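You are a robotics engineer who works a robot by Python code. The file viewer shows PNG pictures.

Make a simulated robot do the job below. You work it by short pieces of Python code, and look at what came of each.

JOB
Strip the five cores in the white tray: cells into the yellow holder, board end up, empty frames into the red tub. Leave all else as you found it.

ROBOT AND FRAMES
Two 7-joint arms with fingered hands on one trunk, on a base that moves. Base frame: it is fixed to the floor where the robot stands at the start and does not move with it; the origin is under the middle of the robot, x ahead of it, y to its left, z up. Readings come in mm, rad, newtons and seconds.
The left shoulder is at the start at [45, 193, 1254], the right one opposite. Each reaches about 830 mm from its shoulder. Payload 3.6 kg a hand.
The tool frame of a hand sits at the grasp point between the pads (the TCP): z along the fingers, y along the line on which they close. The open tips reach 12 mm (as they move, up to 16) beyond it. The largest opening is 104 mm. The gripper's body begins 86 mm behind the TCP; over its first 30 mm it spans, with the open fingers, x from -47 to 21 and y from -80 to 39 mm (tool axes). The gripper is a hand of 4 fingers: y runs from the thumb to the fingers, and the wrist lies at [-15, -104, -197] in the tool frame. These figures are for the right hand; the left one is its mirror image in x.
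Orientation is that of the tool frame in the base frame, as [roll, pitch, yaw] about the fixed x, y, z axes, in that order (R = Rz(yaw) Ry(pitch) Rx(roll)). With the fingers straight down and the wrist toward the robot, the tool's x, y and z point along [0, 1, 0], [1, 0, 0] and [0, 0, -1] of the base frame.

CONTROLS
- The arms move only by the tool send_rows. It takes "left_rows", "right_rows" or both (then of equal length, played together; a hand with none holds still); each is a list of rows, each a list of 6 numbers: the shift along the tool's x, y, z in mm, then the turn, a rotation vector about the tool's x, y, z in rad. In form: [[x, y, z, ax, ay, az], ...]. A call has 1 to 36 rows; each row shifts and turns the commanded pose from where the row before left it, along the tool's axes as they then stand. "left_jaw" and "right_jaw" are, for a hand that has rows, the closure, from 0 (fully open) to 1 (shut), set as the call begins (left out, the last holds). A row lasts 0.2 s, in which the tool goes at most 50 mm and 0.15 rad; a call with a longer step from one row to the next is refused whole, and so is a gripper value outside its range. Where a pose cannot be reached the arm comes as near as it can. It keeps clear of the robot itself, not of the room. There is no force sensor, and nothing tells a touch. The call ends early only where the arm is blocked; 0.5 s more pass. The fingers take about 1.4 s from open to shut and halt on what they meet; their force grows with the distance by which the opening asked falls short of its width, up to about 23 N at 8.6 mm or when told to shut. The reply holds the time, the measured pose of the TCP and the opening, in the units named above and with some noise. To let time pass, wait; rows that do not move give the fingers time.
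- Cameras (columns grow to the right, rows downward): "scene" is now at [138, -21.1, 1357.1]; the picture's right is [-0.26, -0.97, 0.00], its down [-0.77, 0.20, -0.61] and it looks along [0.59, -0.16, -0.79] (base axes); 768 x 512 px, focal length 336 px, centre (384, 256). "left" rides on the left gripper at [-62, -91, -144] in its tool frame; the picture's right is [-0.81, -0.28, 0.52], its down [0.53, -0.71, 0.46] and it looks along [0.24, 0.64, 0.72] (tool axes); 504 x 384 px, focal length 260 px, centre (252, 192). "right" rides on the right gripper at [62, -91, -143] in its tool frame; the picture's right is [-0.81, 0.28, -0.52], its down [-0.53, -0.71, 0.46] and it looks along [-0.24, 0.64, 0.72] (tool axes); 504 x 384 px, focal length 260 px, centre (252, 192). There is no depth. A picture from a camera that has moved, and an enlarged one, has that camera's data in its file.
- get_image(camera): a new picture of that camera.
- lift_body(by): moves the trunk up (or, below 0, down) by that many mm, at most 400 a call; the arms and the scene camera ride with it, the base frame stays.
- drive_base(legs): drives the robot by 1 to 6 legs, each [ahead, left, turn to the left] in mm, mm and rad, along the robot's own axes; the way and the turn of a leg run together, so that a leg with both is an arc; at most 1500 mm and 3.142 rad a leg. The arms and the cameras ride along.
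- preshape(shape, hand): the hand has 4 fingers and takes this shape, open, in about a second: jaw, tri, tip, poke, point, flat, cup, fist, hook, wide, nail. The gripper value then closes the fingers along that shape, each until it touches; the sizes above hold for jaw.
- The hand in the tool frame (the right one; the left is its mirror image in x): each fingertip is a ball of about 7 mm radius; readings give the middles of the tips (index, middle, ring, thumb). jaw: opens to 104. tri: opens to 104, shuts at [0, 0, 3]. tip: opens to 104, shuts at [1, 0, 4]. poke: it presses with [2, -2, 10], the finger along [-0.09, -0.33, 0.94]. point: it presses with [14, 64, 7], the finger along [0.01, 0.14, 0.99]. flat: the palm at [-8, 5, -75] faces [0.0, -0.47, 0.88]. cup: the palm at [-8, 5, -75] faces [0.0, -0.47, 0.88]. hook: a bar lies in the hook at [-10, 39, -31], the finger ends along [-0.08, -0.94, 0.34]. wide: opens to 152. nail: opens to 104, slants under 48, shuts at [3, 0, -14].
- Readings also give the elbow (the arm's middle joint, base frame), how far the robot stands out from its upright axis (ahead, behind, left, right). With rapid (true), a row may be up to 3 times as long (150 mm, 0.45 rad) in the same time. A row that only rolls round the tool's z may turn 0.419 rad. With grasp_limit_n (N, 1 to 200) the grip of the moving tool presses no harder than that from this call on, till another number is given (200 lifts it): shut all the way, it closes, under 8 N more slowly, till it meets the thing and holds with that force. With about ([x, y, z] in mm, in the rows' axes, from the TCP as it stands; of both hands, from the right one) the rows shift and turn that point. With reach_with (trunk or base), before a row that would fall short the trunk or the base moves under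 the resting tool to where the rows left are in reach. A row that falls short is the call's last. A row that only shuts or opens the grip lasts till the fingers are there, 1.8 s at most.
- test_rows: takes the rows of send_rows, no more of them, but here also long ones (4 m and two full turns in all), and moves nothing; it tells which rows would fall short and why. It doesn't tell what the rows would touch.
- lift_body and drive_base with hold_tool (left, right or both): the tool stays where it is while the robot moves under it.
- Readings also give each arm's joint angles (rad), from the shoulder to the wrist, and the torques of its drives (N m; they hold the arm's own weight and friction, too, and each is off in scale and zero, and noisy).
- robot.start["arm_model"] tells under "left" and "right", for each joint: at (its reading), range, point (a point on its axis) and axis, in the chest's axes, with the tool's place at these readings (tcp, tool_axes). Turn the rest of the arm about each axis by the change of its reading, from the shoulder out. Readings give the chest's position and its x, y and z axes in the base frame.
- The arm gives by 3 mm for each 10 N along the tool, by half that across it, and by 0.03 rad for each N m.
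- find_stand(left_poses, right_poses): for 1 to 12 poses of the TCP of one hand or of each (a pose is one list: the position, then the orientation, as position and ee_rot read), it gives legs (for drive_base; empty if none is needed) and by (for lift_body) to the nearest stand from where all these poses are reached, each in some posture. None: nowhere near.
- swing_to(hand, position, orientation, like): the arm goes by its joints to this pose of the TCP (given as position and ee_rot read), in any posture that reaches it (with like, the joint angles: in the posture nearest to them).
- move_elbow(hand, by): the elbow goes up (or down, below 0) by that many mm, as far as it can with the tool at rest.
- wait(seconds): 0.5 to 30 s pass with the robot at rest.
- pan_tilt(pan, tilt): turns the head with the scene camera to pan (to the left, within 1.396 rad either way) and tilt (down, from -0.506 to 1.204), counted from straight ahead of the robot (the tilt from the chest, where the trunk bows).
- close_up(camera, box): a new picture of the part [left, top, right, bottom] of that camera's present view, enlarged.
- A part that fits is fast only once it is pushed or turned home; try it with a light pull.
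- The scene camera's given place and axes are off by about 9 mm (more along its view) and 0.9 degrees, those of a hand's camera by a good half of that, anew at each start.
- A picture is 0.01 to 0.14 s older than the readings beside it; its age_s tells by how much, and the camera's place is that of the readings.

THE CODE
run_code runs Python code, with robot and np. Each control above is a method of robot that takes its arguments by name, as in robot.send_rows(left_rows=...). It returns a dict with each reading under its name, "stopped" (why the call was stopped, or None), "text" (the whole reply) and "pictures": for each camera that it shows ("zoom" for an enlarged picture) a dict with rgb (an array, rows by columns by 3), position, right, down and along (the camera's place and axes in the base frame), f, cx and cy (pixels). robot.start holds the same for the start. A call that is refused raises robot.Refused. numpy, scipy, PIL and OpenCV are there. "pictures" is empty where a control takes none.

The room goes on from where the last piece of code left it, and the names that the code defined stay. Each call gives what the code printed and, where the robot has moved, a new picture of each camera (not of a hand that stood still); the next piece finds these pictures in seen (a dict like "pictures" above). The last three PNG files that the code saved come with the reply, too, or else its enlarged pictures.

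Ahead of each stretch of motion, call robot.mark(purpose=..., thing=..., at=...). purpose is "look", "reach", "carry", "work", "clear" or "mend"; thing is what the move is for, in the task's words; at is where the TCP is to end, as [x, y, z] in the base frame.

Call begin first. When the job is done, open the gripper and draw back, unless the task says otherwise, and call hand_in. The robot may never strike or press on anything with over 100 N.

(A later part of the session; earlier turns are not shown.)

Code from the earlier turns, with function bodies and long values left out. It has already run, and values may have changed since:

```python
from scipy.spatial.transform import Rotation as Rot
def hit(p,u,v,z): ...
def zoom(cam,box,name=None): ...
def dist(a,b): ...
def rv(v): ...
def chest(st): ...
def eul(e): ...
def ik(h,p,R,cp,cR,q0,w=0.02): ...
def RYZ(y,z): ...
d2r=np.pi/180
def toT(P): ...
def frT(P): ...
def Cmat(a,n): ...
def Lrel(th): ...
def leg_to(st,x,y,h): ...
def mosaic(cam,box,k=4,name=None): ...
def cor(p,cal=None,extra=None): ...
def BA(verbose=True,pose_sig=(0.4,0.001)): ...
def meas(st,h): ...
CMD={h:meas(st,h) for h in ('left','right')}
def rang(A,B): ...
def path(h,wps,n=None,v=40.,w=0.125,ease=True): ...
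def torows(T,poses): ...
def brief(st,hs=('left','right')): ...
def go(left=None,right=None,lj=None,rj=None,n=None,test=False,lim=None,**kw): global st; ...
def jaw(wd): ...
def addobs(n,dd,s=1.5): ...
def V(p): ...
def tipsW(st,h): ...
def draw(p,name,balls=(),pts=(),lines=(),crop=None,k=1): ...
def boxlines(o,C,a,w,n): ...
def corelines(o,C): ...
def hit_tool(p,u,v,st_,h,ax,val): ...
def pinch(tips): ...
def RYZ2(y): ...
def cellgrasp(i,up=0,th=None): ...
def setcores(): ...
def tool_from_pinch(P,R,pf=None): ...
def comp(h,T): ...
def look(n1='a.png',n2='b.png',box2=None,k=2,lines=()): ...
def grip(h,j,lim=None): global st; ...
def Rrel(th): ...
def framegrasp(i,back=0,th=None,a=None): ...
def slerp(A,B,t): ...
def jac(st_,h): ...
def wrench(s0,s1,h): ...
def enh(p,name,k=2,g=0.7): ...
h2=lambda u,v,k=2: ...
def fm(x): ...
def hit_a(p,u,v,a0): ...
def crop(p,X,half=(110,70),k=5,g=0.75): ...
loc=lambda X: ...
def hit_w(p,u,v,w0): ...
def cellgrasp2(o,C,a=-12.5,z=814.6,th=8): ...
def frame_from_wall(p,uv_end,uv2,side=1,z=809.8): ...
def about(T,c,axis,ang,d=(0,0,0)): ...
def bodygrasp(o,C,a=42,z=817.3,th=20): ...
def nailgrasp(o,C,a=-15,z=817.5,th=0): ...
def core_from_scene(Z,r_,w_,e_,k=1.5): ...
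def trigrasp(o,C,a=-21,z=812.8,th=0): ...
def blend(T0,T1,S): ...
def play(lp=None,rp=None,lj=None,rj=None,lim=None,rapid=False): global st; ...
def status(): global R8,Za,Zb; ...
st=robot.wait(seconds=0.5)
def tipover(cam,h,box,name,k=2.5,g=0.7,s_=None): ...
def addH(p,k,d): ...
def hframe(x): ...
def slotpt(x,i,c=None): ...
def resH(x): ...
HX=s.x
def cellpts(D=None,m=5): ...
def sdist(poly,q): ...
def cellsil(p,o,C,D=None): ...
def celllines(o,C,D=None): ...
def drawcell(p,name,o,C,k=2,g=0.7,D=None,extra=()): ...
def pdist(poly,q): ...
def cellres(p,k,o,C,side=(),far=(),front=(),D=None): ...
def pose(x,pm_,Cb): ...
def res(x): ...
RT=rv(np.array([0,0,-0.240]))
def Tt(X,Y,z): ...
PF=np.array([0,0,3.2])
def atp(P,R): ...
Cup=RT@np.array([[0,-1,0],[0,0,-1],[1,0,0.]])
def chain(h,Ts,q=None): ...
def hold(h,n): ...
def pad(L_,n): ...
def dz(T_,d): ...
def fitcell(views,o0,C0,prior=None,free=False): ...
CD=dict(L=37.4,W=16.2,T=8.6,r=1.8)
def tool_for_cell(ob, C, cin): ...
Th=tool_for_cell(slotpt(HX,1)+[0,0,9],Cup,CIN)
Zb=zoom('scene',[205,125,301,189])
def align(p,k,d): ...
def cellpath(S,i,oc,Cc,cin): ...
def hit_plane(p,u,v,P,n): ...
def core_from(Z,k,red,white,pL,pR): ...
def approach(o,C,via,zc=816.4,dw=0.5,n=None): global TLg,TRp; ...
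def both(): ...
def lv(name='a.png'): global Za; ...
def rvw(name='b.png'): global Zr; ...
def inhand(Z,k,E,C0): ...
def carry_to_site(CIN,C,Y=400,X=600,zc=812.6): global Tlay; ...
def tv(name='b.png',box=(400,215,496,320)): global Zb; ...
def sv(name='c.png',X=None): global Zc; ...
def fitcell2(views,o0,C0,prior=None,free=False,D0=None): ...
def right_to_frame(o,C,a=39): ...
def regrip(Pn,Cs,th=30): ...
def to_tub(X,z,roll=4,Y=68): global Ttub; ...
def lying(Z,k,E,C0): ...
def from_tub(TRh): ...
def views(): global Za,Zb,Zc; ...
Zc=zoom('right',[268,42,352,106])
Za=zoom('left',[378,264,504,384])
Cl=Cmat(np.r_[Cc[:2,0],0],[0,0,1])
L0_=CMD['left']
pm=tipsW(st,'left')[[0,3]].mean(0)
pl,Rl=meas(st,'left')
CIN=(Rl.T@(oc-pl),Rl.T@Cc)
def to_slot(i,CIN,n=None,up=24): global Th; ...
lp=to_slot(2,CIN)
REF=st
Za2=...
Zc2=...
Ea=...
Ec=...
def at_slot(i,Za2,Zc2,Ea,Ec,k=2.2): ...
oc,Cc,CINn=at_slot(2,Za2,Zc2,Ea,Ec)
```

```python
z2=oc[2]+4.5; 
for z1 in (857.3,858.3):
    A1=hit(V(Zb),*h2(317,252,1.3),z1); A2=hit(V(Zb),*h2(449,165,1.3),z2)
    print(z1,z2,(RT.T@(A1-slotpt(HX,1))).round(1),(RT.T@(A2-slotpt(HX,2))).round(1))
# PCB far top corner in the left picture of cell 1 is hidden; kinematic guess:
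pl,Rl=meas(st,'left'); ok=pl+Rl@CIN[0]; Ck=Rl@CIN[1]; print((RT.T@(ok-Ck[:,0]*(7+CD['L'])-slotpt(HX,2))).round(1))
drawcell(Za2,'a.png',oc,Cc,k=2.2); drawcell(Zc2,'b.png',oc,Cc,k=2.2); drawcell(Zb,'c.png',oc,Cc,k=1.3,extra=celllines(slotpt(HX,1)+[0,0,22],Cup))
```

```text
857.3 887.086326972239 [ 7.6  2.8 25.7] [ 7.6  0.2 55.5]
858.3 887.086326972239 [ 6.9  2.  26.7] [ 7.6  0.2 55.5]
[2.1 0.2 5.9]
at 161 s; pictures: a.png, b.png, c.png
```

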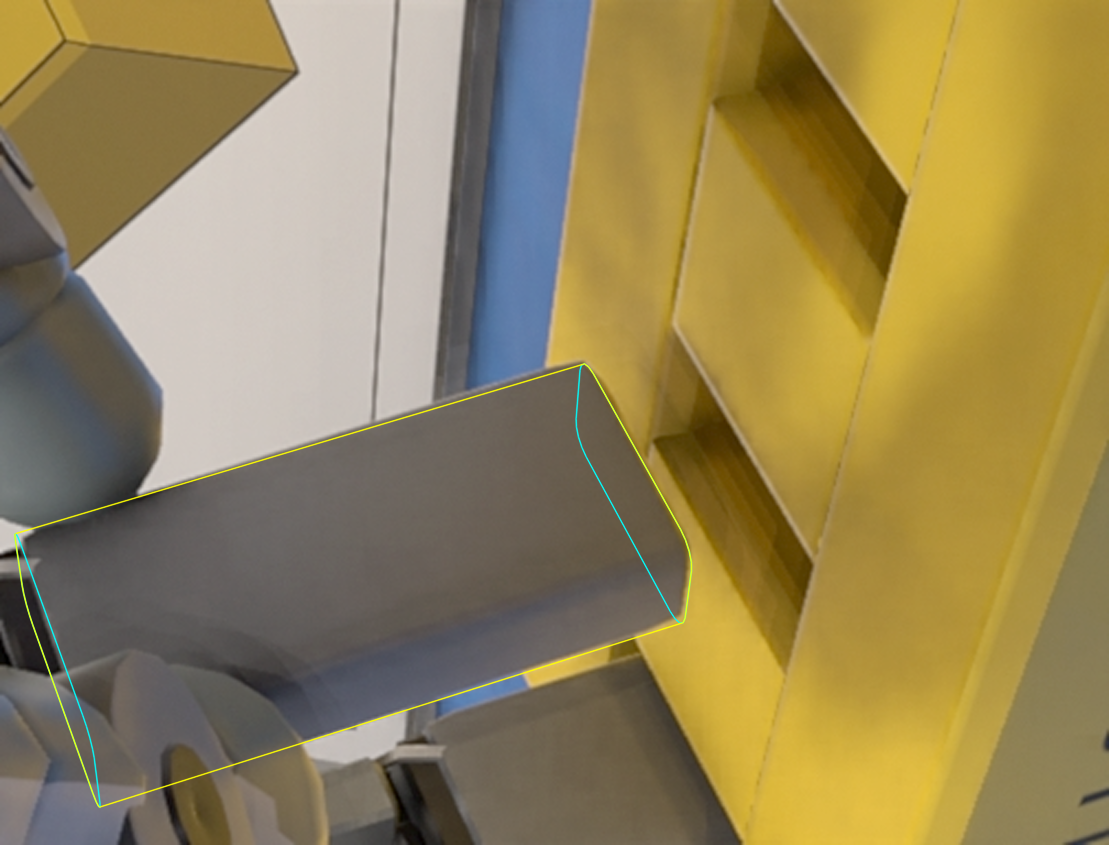

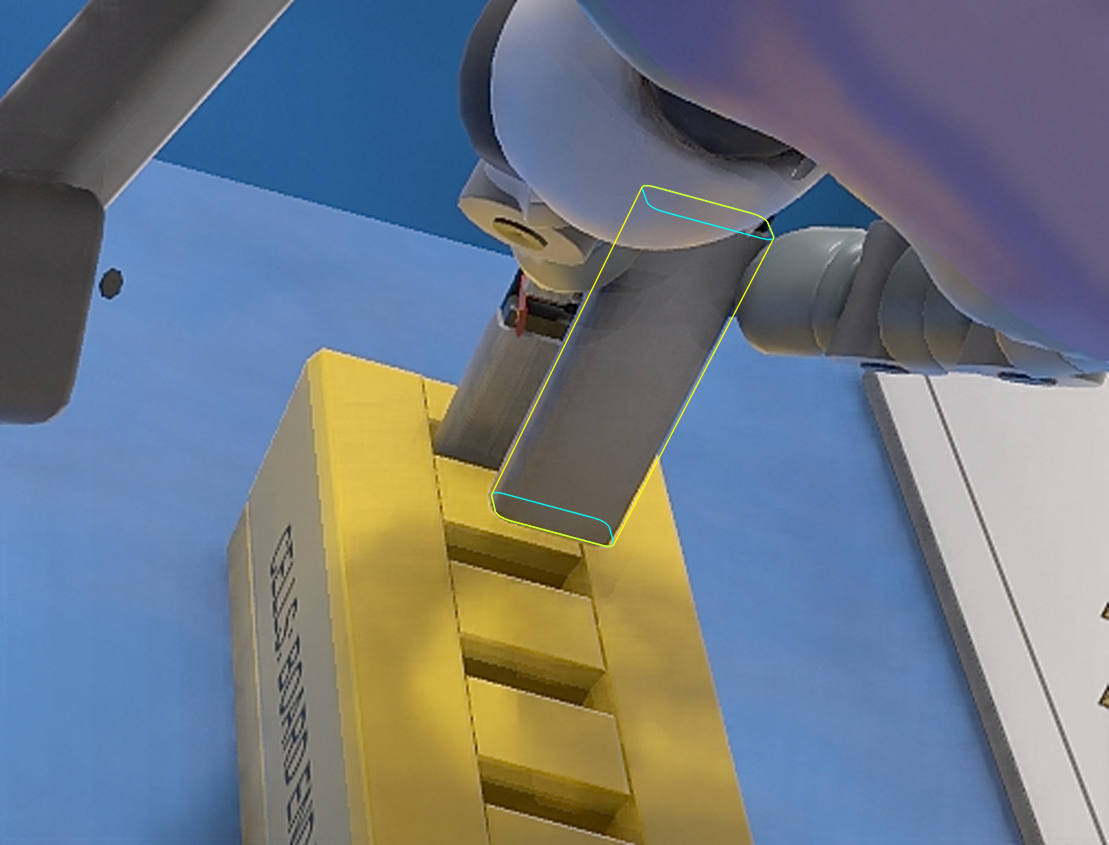

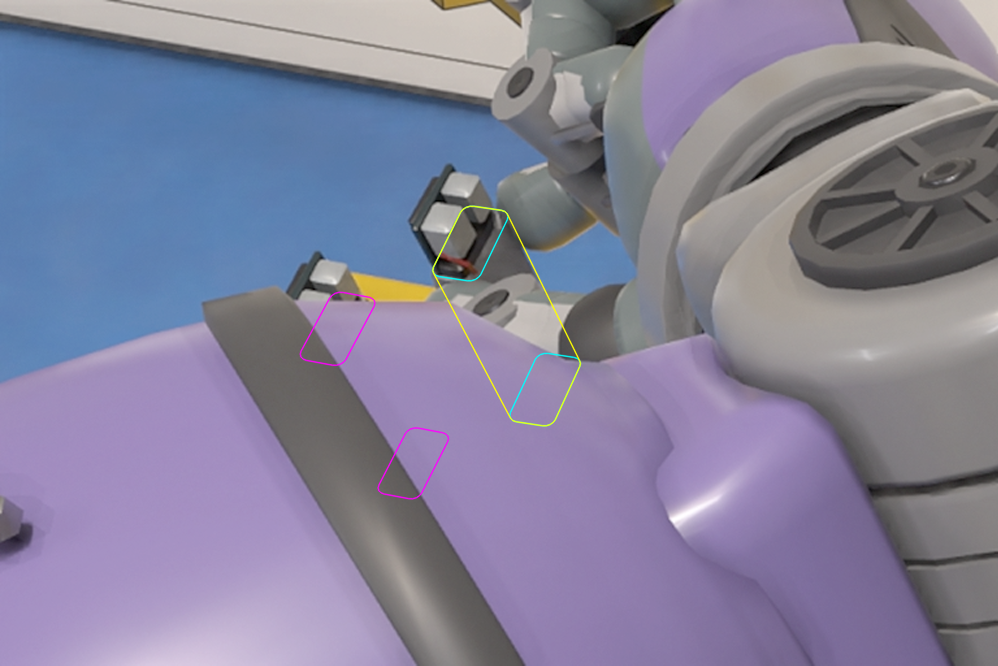

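```python
def shiftin(dX,dY,ds):
    L0_=CMD['left']; return [(L0_[0]+Tt(dX,dY,0)+[0,0,-d],L0_[1]) for d in ds]
lp=shiftin(-1.2,1.8,(1.5,5,9,13))
robot.mark(purpose='carry',thing='cell of core 3 (into the yellow holder)',at=[float(x) for x in lp[-1][0]-[0,0,17]])
play(lp,None)
print(st['left_fingertips'],wrench(REF,st,'left')[0].round(1)); views()
```

```text
t 162.8 stopped None
left [779.3 244.7 861.3] err [-0.07 -0.59  0.77] [ 0.21 -0.27 -0.32] w 15.2 q [ 0.72  0.59 -0.83  1.68 -0.45 -1.55  0.35] tq [11.02  5.23  5.68  5.25 -0.83  0.   -0.16]
[[-1.3, 10.5, 3.6], [8.8, -3.3, -53.7], [24.6, -5.4, -60.7], [0.3, -13.3, 1.5]] [ 0.6 -0.5  0.6]
at 163 s; pictures: scene, left, a.png, b.png, c.png
```

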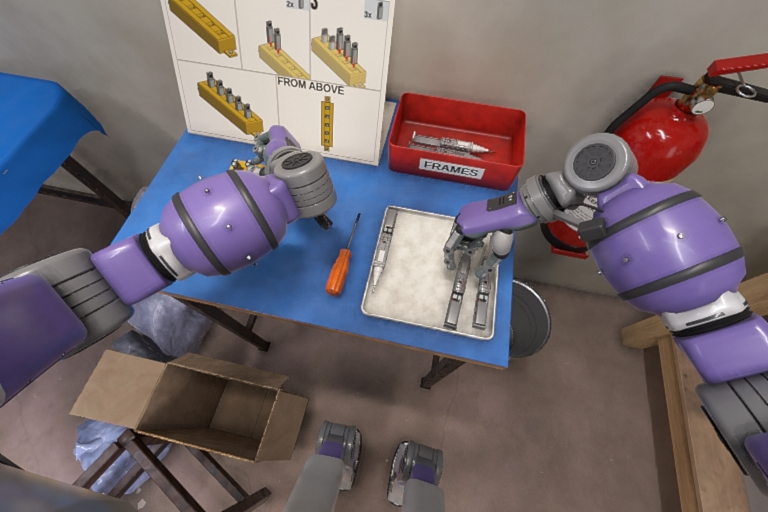

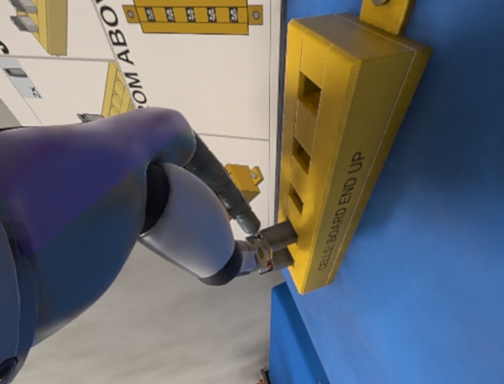

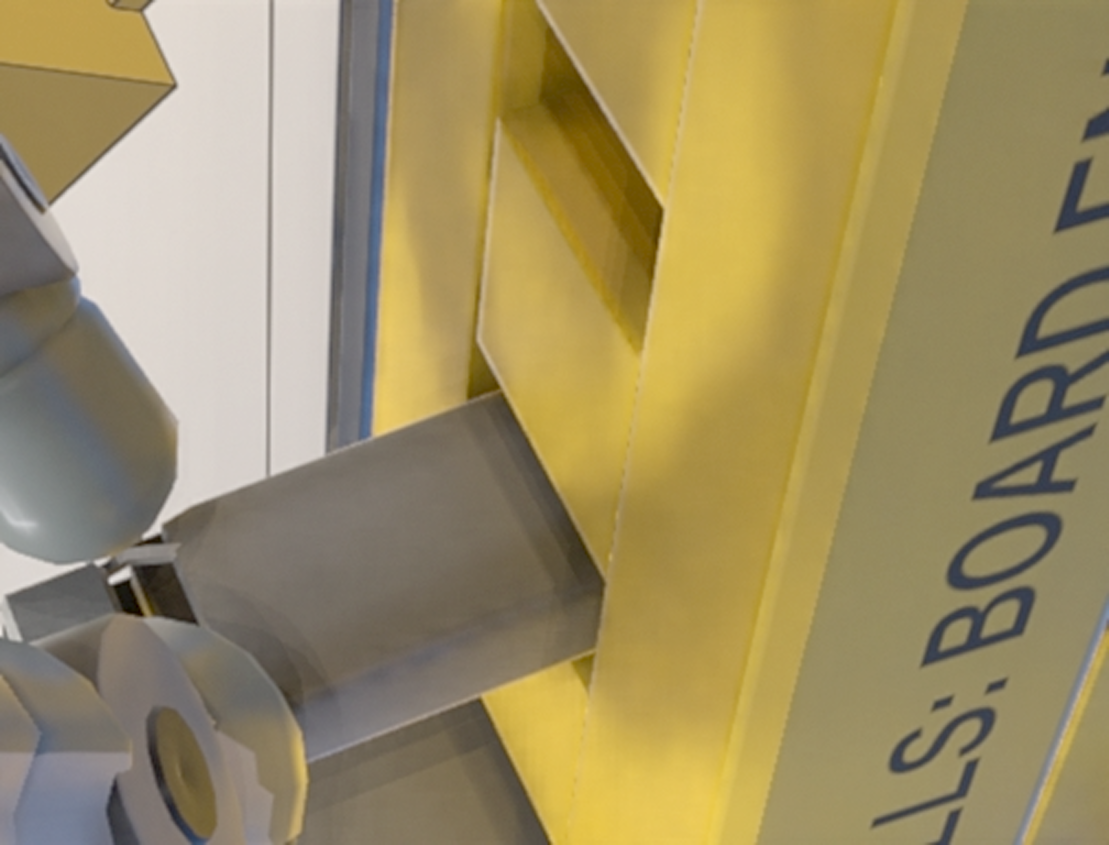

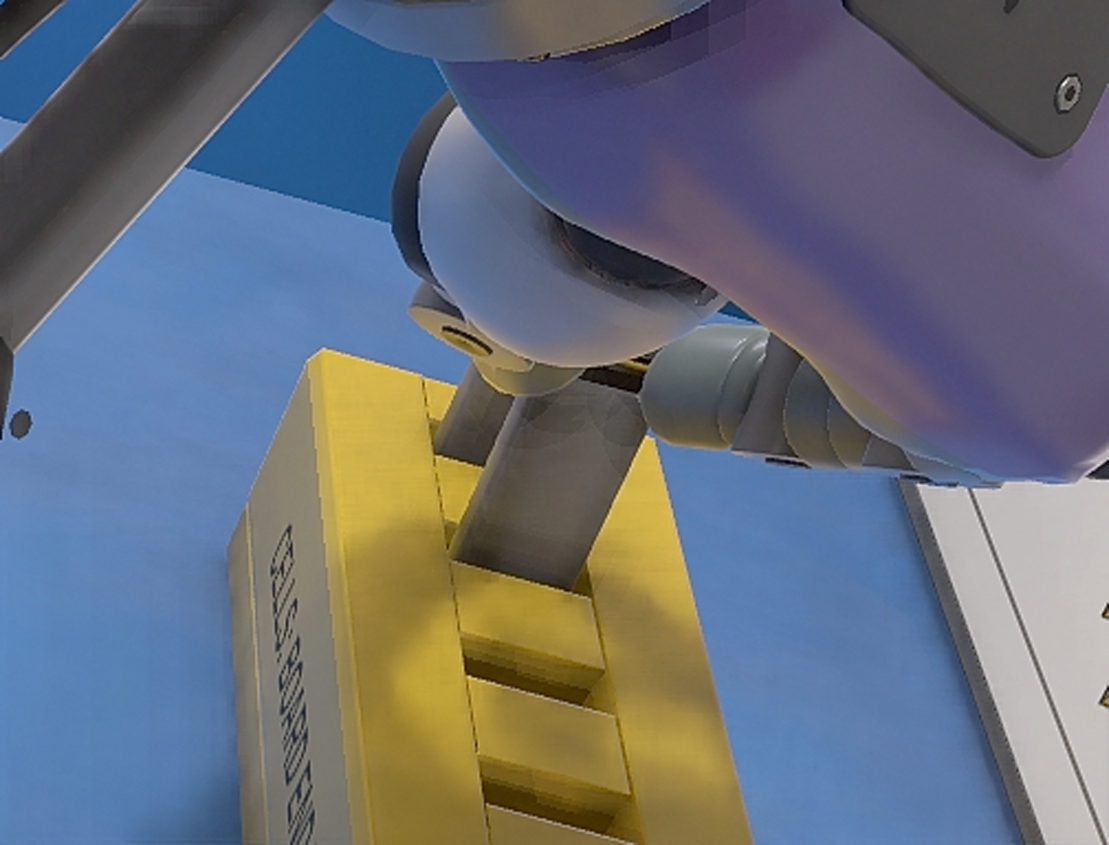

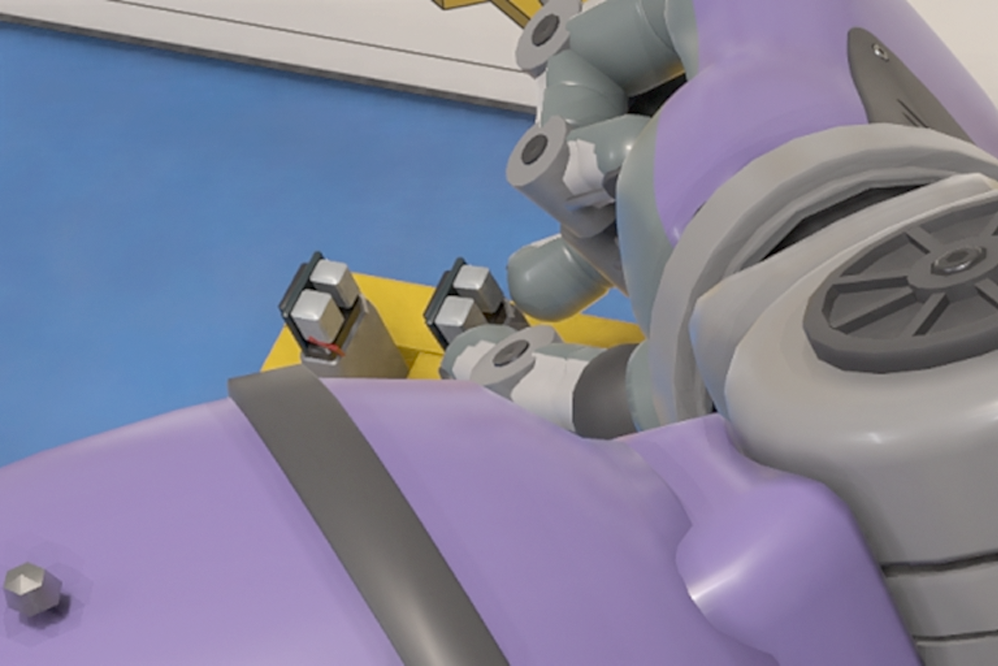

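```python
play(shiftin(0.5,0.5,(4,8.5,11.5)),None)
print(st['left_fingertips'],wrench(REF,st,'left')[0].round(1)); views()
```

```text
t 163.8 stopped None
left [780.9 242.4 849.5] err [ 0.93 -3.26  0.47] [ 0.25 -0.32 -0.42] w 1.2 q [ 0.72  0.58 -0.83  1.65 -0.46 -1.53  0.38] tq [10.38  6.94  6.02  2.73 -0.8  -0.47 -0.2 ]
[[-1.3, 5.4, 3.5], [9.3, -1.8, -49.9], [24.9, -6.8, -57.1], [-1.6, -7.9, 3.5]] [-1.6 -5.2  3.7]
at 164 s; pictures: scene, left, a.png, b.png, c.png
```

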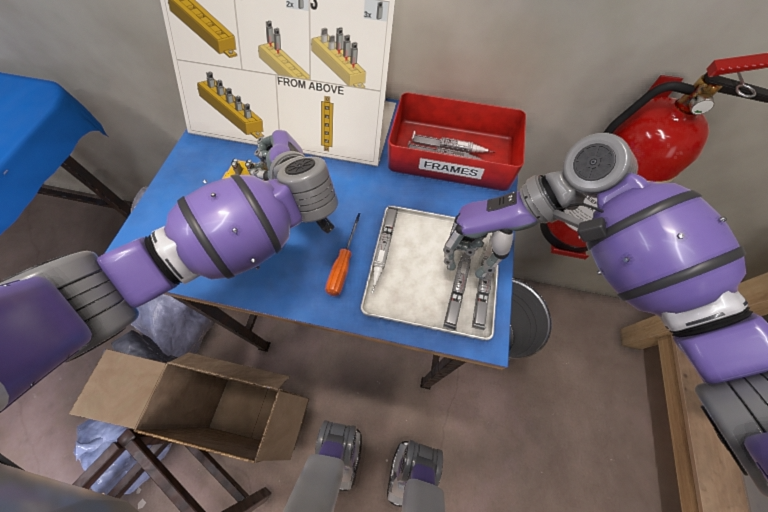

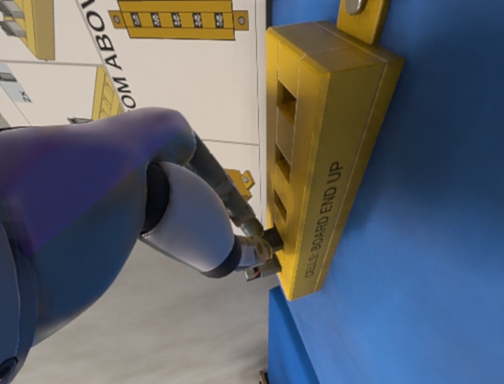

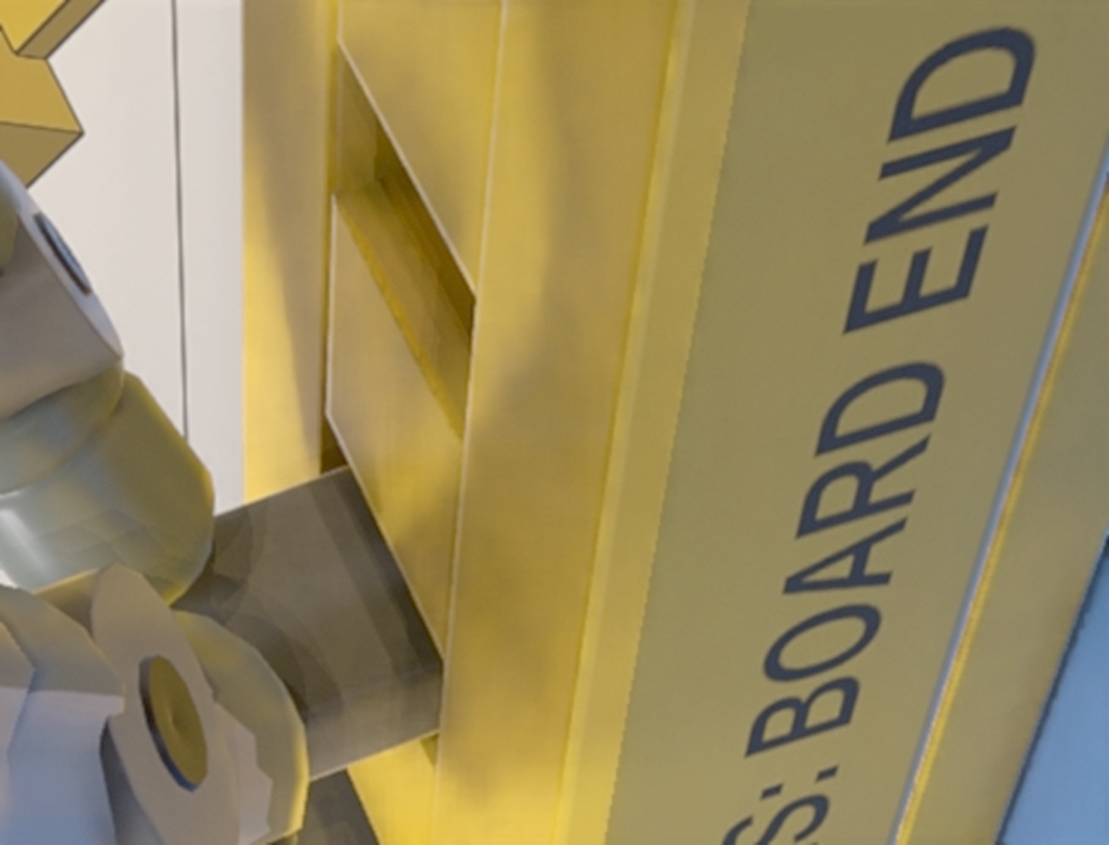

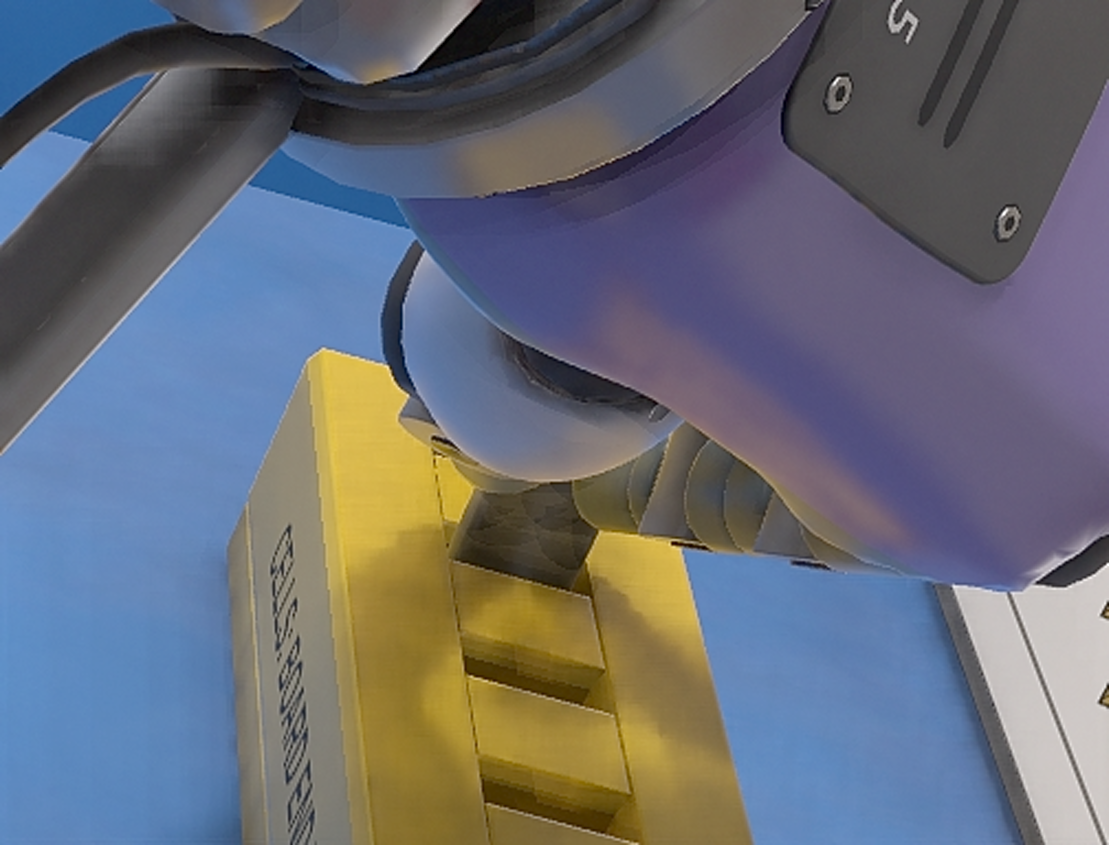

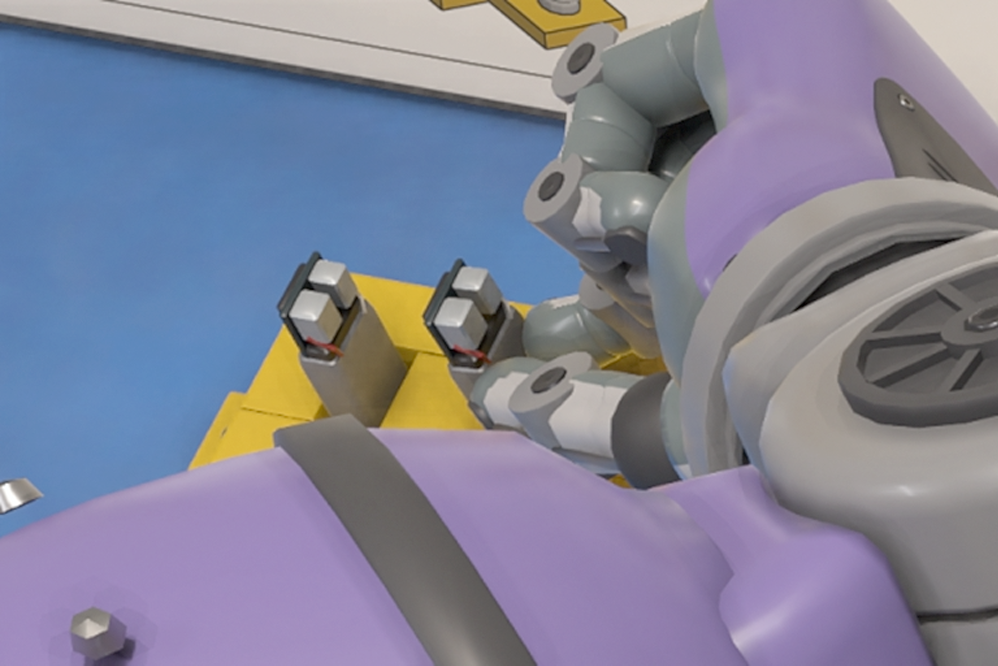

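```python
Rp=RT@RYZ([1,0,0],[0,np.sin(22*d2r),-np.cos(22*d2r)])
L0_=CMD['left']; P0=L0_[0]+L0_[1]@PF
Pt=slotpt(HX,2)+Tt(0,0,0); Pt[2]=884
lp=[atp(P0+Tt(0,-6,2),L0_[1]),atp(P0+Tt(0,-10,14),slerp(L0_[1],Rp,0.12)),atp(P0+Tt(0,-10,28),slerp(L0_[1],Rp,0.32)),atp(P0+Tt(0,-7,37),slerp(L0_[1],Rp,0.54)),atp(Pt+Tt(0,-6,3),slerp(L0_[1],Rp,0.76)),atp(Pt+Tt(0,-2,1),slerp(L0_[1],Rp,0.93)),atp(Pt,Rp)]
print(toT(P0),robot.test_rows(left_rows=torows(CMD['left'],lp))['text'][:40])
robot.mark(purpose='work',thing='press the cell home in the yellow holder',at=[float(x) for x in lp[-1][0]-[0,0,20]])
play(lp,None,lj=1.0,lim=8)
REF=st; print(st['left_fingertips'],[toT(t).round(1) for t in tipsW(st,'left')[[0,3]]]); views()
Za=zoom('left',[225,185,351,281]); Za['cam']='left'; enh(Za,'a.png',2.2,0.6)
```

```text
[698.81 427.46 847.38] every row is in reach
left fingertips at
t 165.6 stopped None
left [780.7 249.  886.7] err [ 0.52 -1.33 -0.27] [-0.09 -0.39  0.02] w 1.2 q [ 0.6   0.76 -0.41  1.89  0.2  -1.35  0.41] tq [10.48  9.52  6.65  5.11 -0.42  0.42 -0.11]
[[-1.9, 5.0, 4.2], [8.1, -2.9, -54.4], [24.6, -5.4, -62.5], [0.4, -7.9, 3.1]] [array([703.7, 428. , 882.1]), array([690.8, 429.7, 883.9])]
at 166 s; pictures: scene, left, b.png, c.png, a.png
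```

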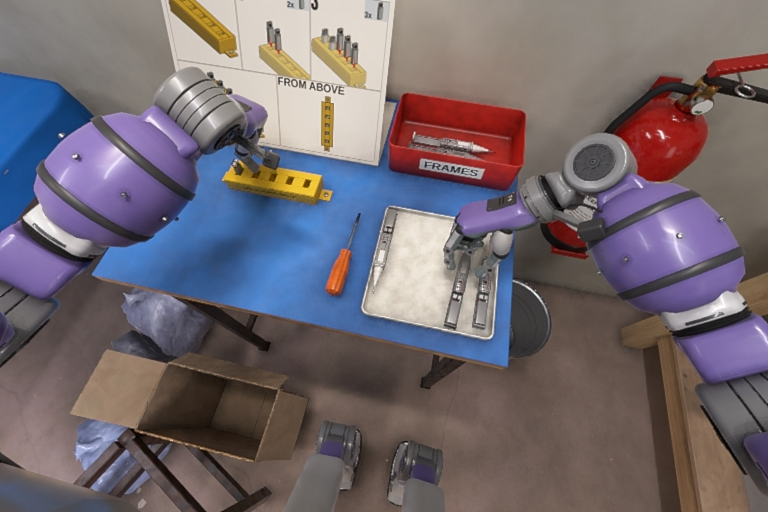

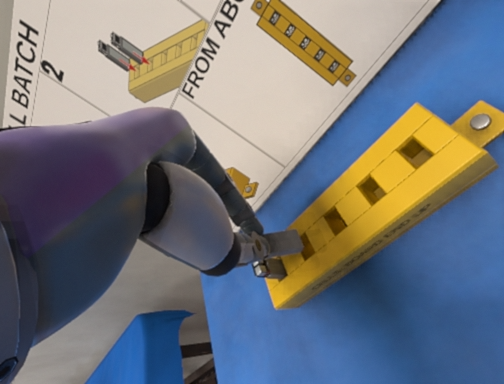

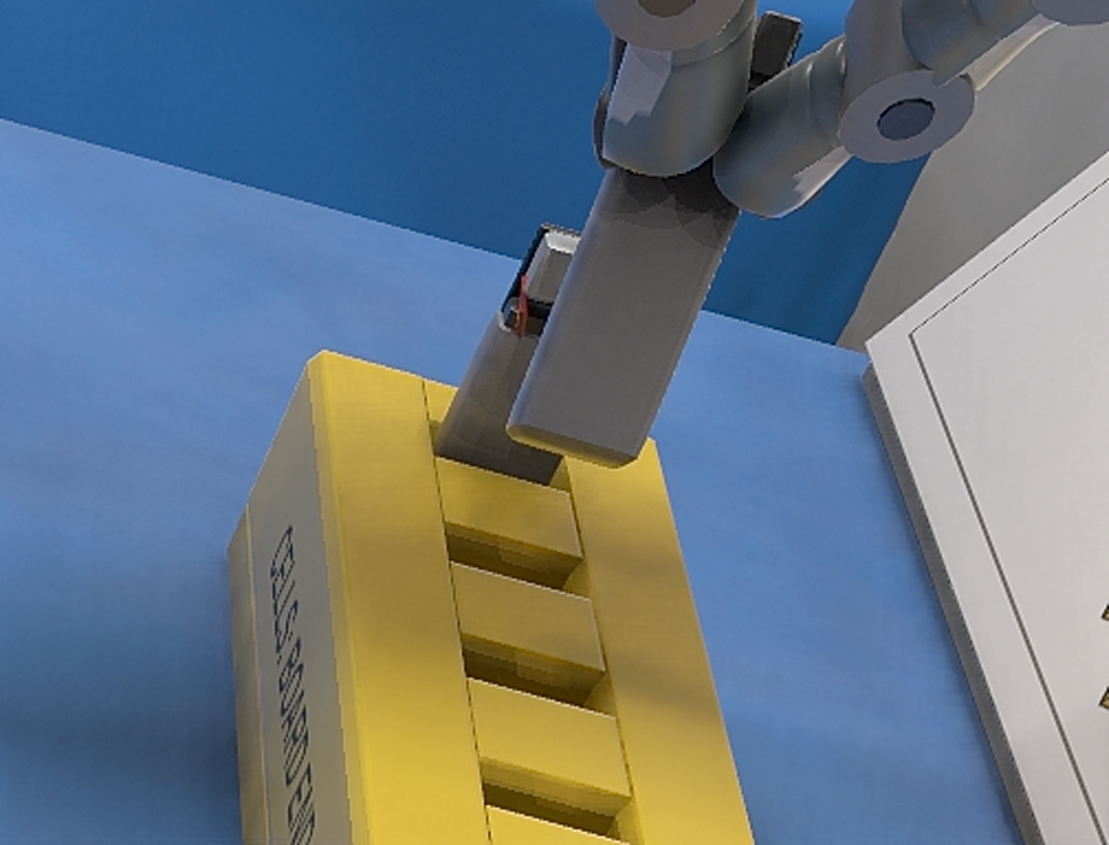

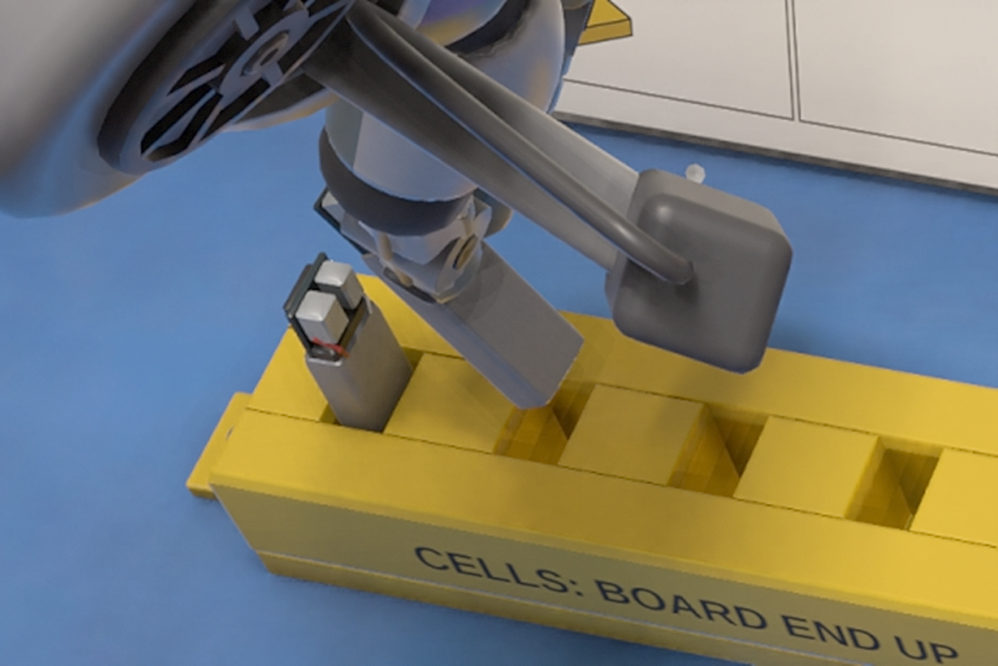

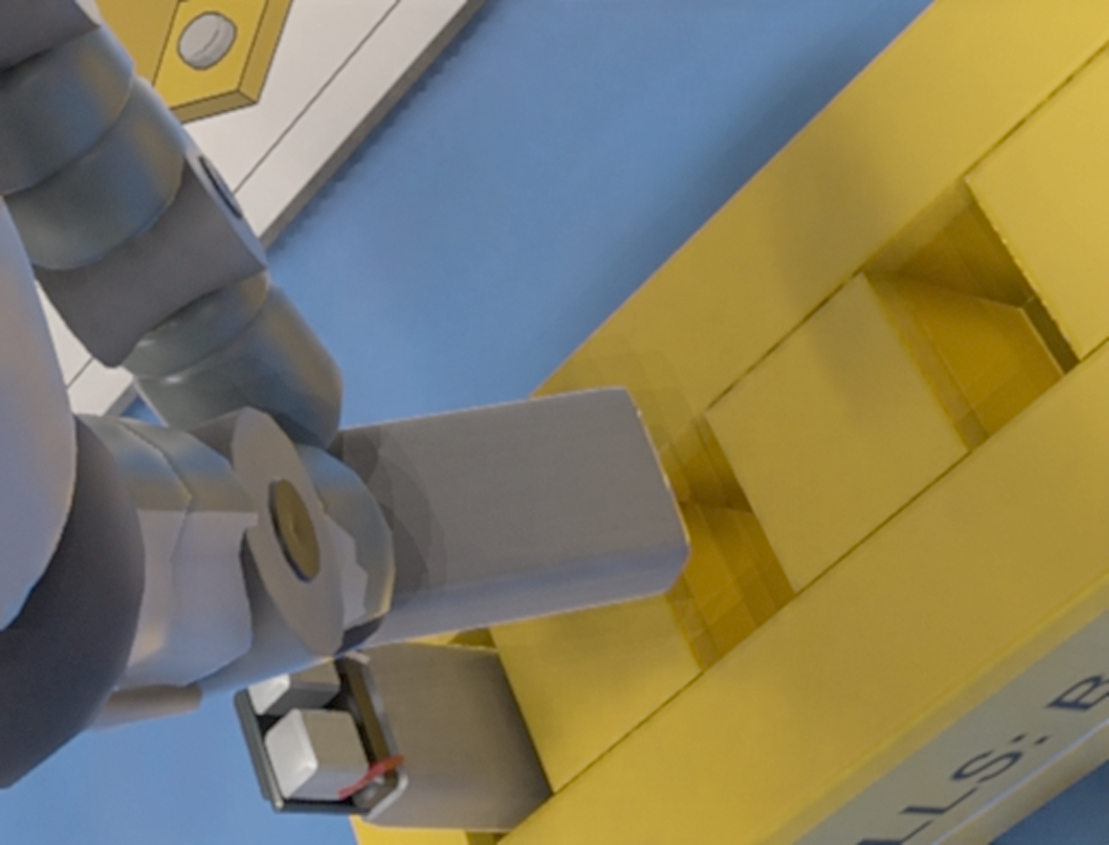

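```python
Za2=align(Za,2.2,{(2,'FR'):(705,413),(2,'NR'):(795,594),(2,'NL'):(702,673),(3,'FL'):(862,272),(3,'FR'):(965,178),(3,'NL'):(970,452),(3,'NR'):(1079,362),(1,'NR'):(553,793)})
Zc2=align(Zc,2.2,{(2,'NL'):(446,520),(2,'FL'):(582,559),(2,'NR'):(451,562),(2,'FR'):(590,599),(3,'NL'):(462,632),(3,'FL'):(606,671)})
Zb2=align(Zb,1.3,{(2,'NL'):(494,453),(2,'NR'):(558,465),(2,'FR'):(596,384),(3,'FL'):(703,402),(3,'FR'):(769,416),(3,'NL'):(668,486),(3,'NR'):(733,498)})
Ea=dict(side=[(345,428),(480,406),(610,389),(660,595),(520,620),(380,645)],far=[(628,390),(660,465),(688,545),(682,575)])
Ec=dict(side=[(605,180),(555,305),(510,420),(735,220),(690,330),(642,445)],far=[(507,432),(520,443),(570,456),(615,467),(635,460)])
Eb=dict(side=[(395,292),(455,347),(512,400),(490,247),(535,292),(578,334)],far=[(520,407),(545,405),(565,372),(583,342)])
pl,Rl=meas(st,'left'); pm=tipsW(st,'left')[[0,3]].mean(0)
C0=rv(-RT[:,0]*25*d2r)@Cup
oc,Cc,D=fitcell2([(Za2,2.2,Ea,.2,.15),(Zc2,2.2,Ec,.25,.15),(Zb2,1.3,Eb,.3,.2)],pm+C0@np.array([8,0,-9]),C0)
ob=oc-Cc[:,0]*(7+CD['L'])
print('bottom rel slot',(RT.T@(ob-slotpt(HX,2))).round(1),'rot',(RT.T@Rot.from_matrix(Cc@Cup.T).as_rotvec()/d2r).round(1),'tips',((tipsW(st,'left')[[0,3]]-oc)@Cc).round(1))
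drawcell(Za2,'a.png',oc,Cc,k=1.8); drawcell(Zc2,'b.png',oc,Cc,k=1.8); drawcell(Zb2,'c.png',oc,Cc,k=1.3)
```

```text
left offset mm [-0.63 -0.22] sd [0.27 0.27]
right offset mm [1.86 1.87] sd [0.08 0.11]
scene offset mm [-0.05  0.38] sd [0.19 0.21]
shift [ 2.5  1.1 -1.3] rot [-7.6  2.7 -1. ] dims [np.float64(37.4), np.float64(16.2), np.float64(8.6)] offs [ 0.1 -0.1 -0.1 -0.  -0.2 -0.2] rms 0.51
bottom rel slot [-2.6 -8.5 17.2] rot [-27.7  -0.7  -7.7] tips [[-12.   -9.1   9.1]
 [ -9.8   3.9  10.1]]
at 166 s; pictures: a.png, b.png, c.png
```

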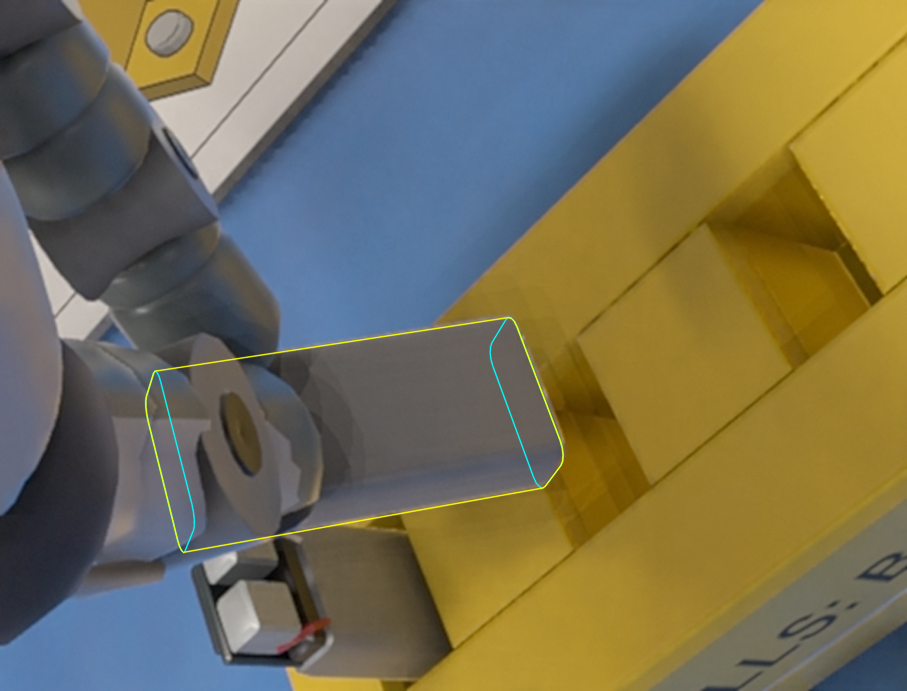

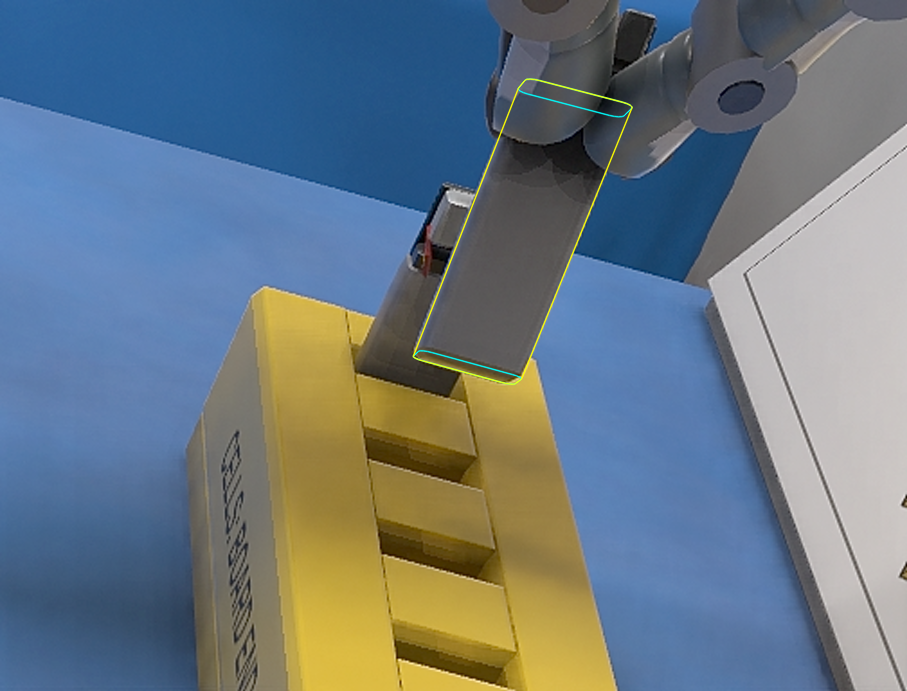

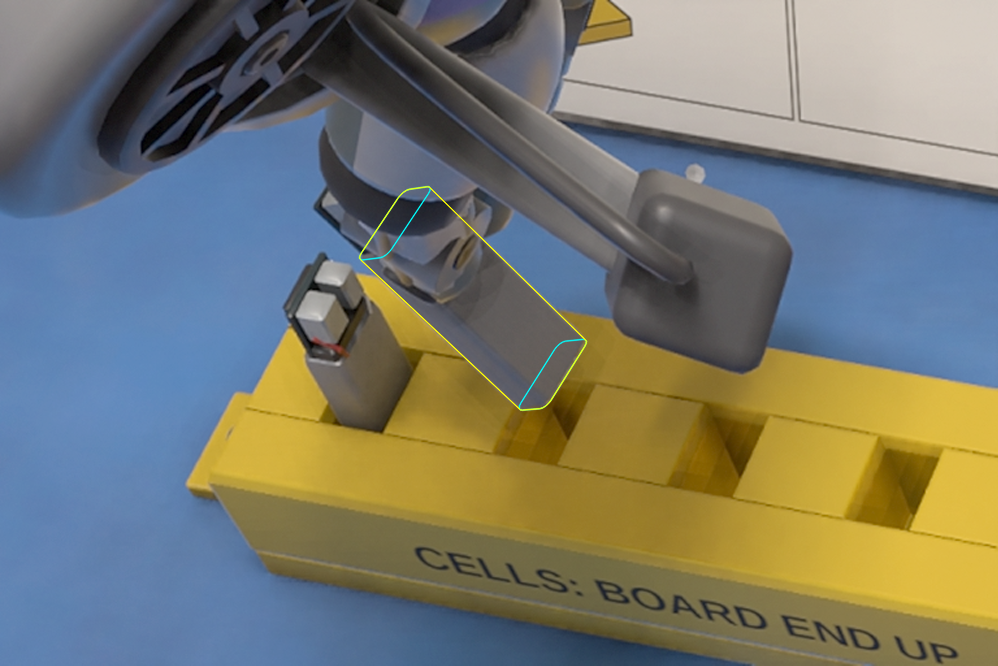

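```python
CINn=(Rl.T@(oc-pl),Rl.T@Cc)
lp=cellpath([(0.22,16),(0.48,13),(0.75,9.5),(0.95,6),(1,3.5),(1,3)],2,oc,Cc,CINn)
print(robot.test_rows(left_rows=torows(CMD['left'],lp))['text'][:40],np.abs(np.array(torows(CMD['left'],lp))).max(0).round(2))
robot.mark(purpose='mend',thing='put the cell of core 3 back into slot 2',at=[float(x) for x in lp[-1][0]-[0,0,20]])
play(lp,None)
REF=st; print(st['left_fingertips']); views()
pl,Rl=meas(st,'left'); ok=pl+Rl@CINn[0]; Ck=Rl@CINn[1]; print((RT.T@(ok-Ck[:,0]*(7+CD['L'])-slotpt(HX,2))).round(1))
```

```text
every row is in reach
left fingertips at [4.51 0.84 1.96 0.02 0.13 0.03]
t 167.0 stopped None
left [780.8 239.  870.9] err [-0.52 -1.48 -0.42] [ 0.1  -0.2   0.03] w 1.3 q [ 0.75  0.56 -0.74  1.69 -0.36 -1.64  0.45] tq [11.74  5.68  5.74  5.01 -0.76  0.17 -0.15]
[[-2.4, 5.0, 2.3], [8.1, -2.9, -54.4], [24.6, -5.4, -62.5], [0.4, -7.9, 3.1]]
[-1.1 -0.3  2.9]
at 167 s; pictures: scene, left, a.png, b.png, c.png
```

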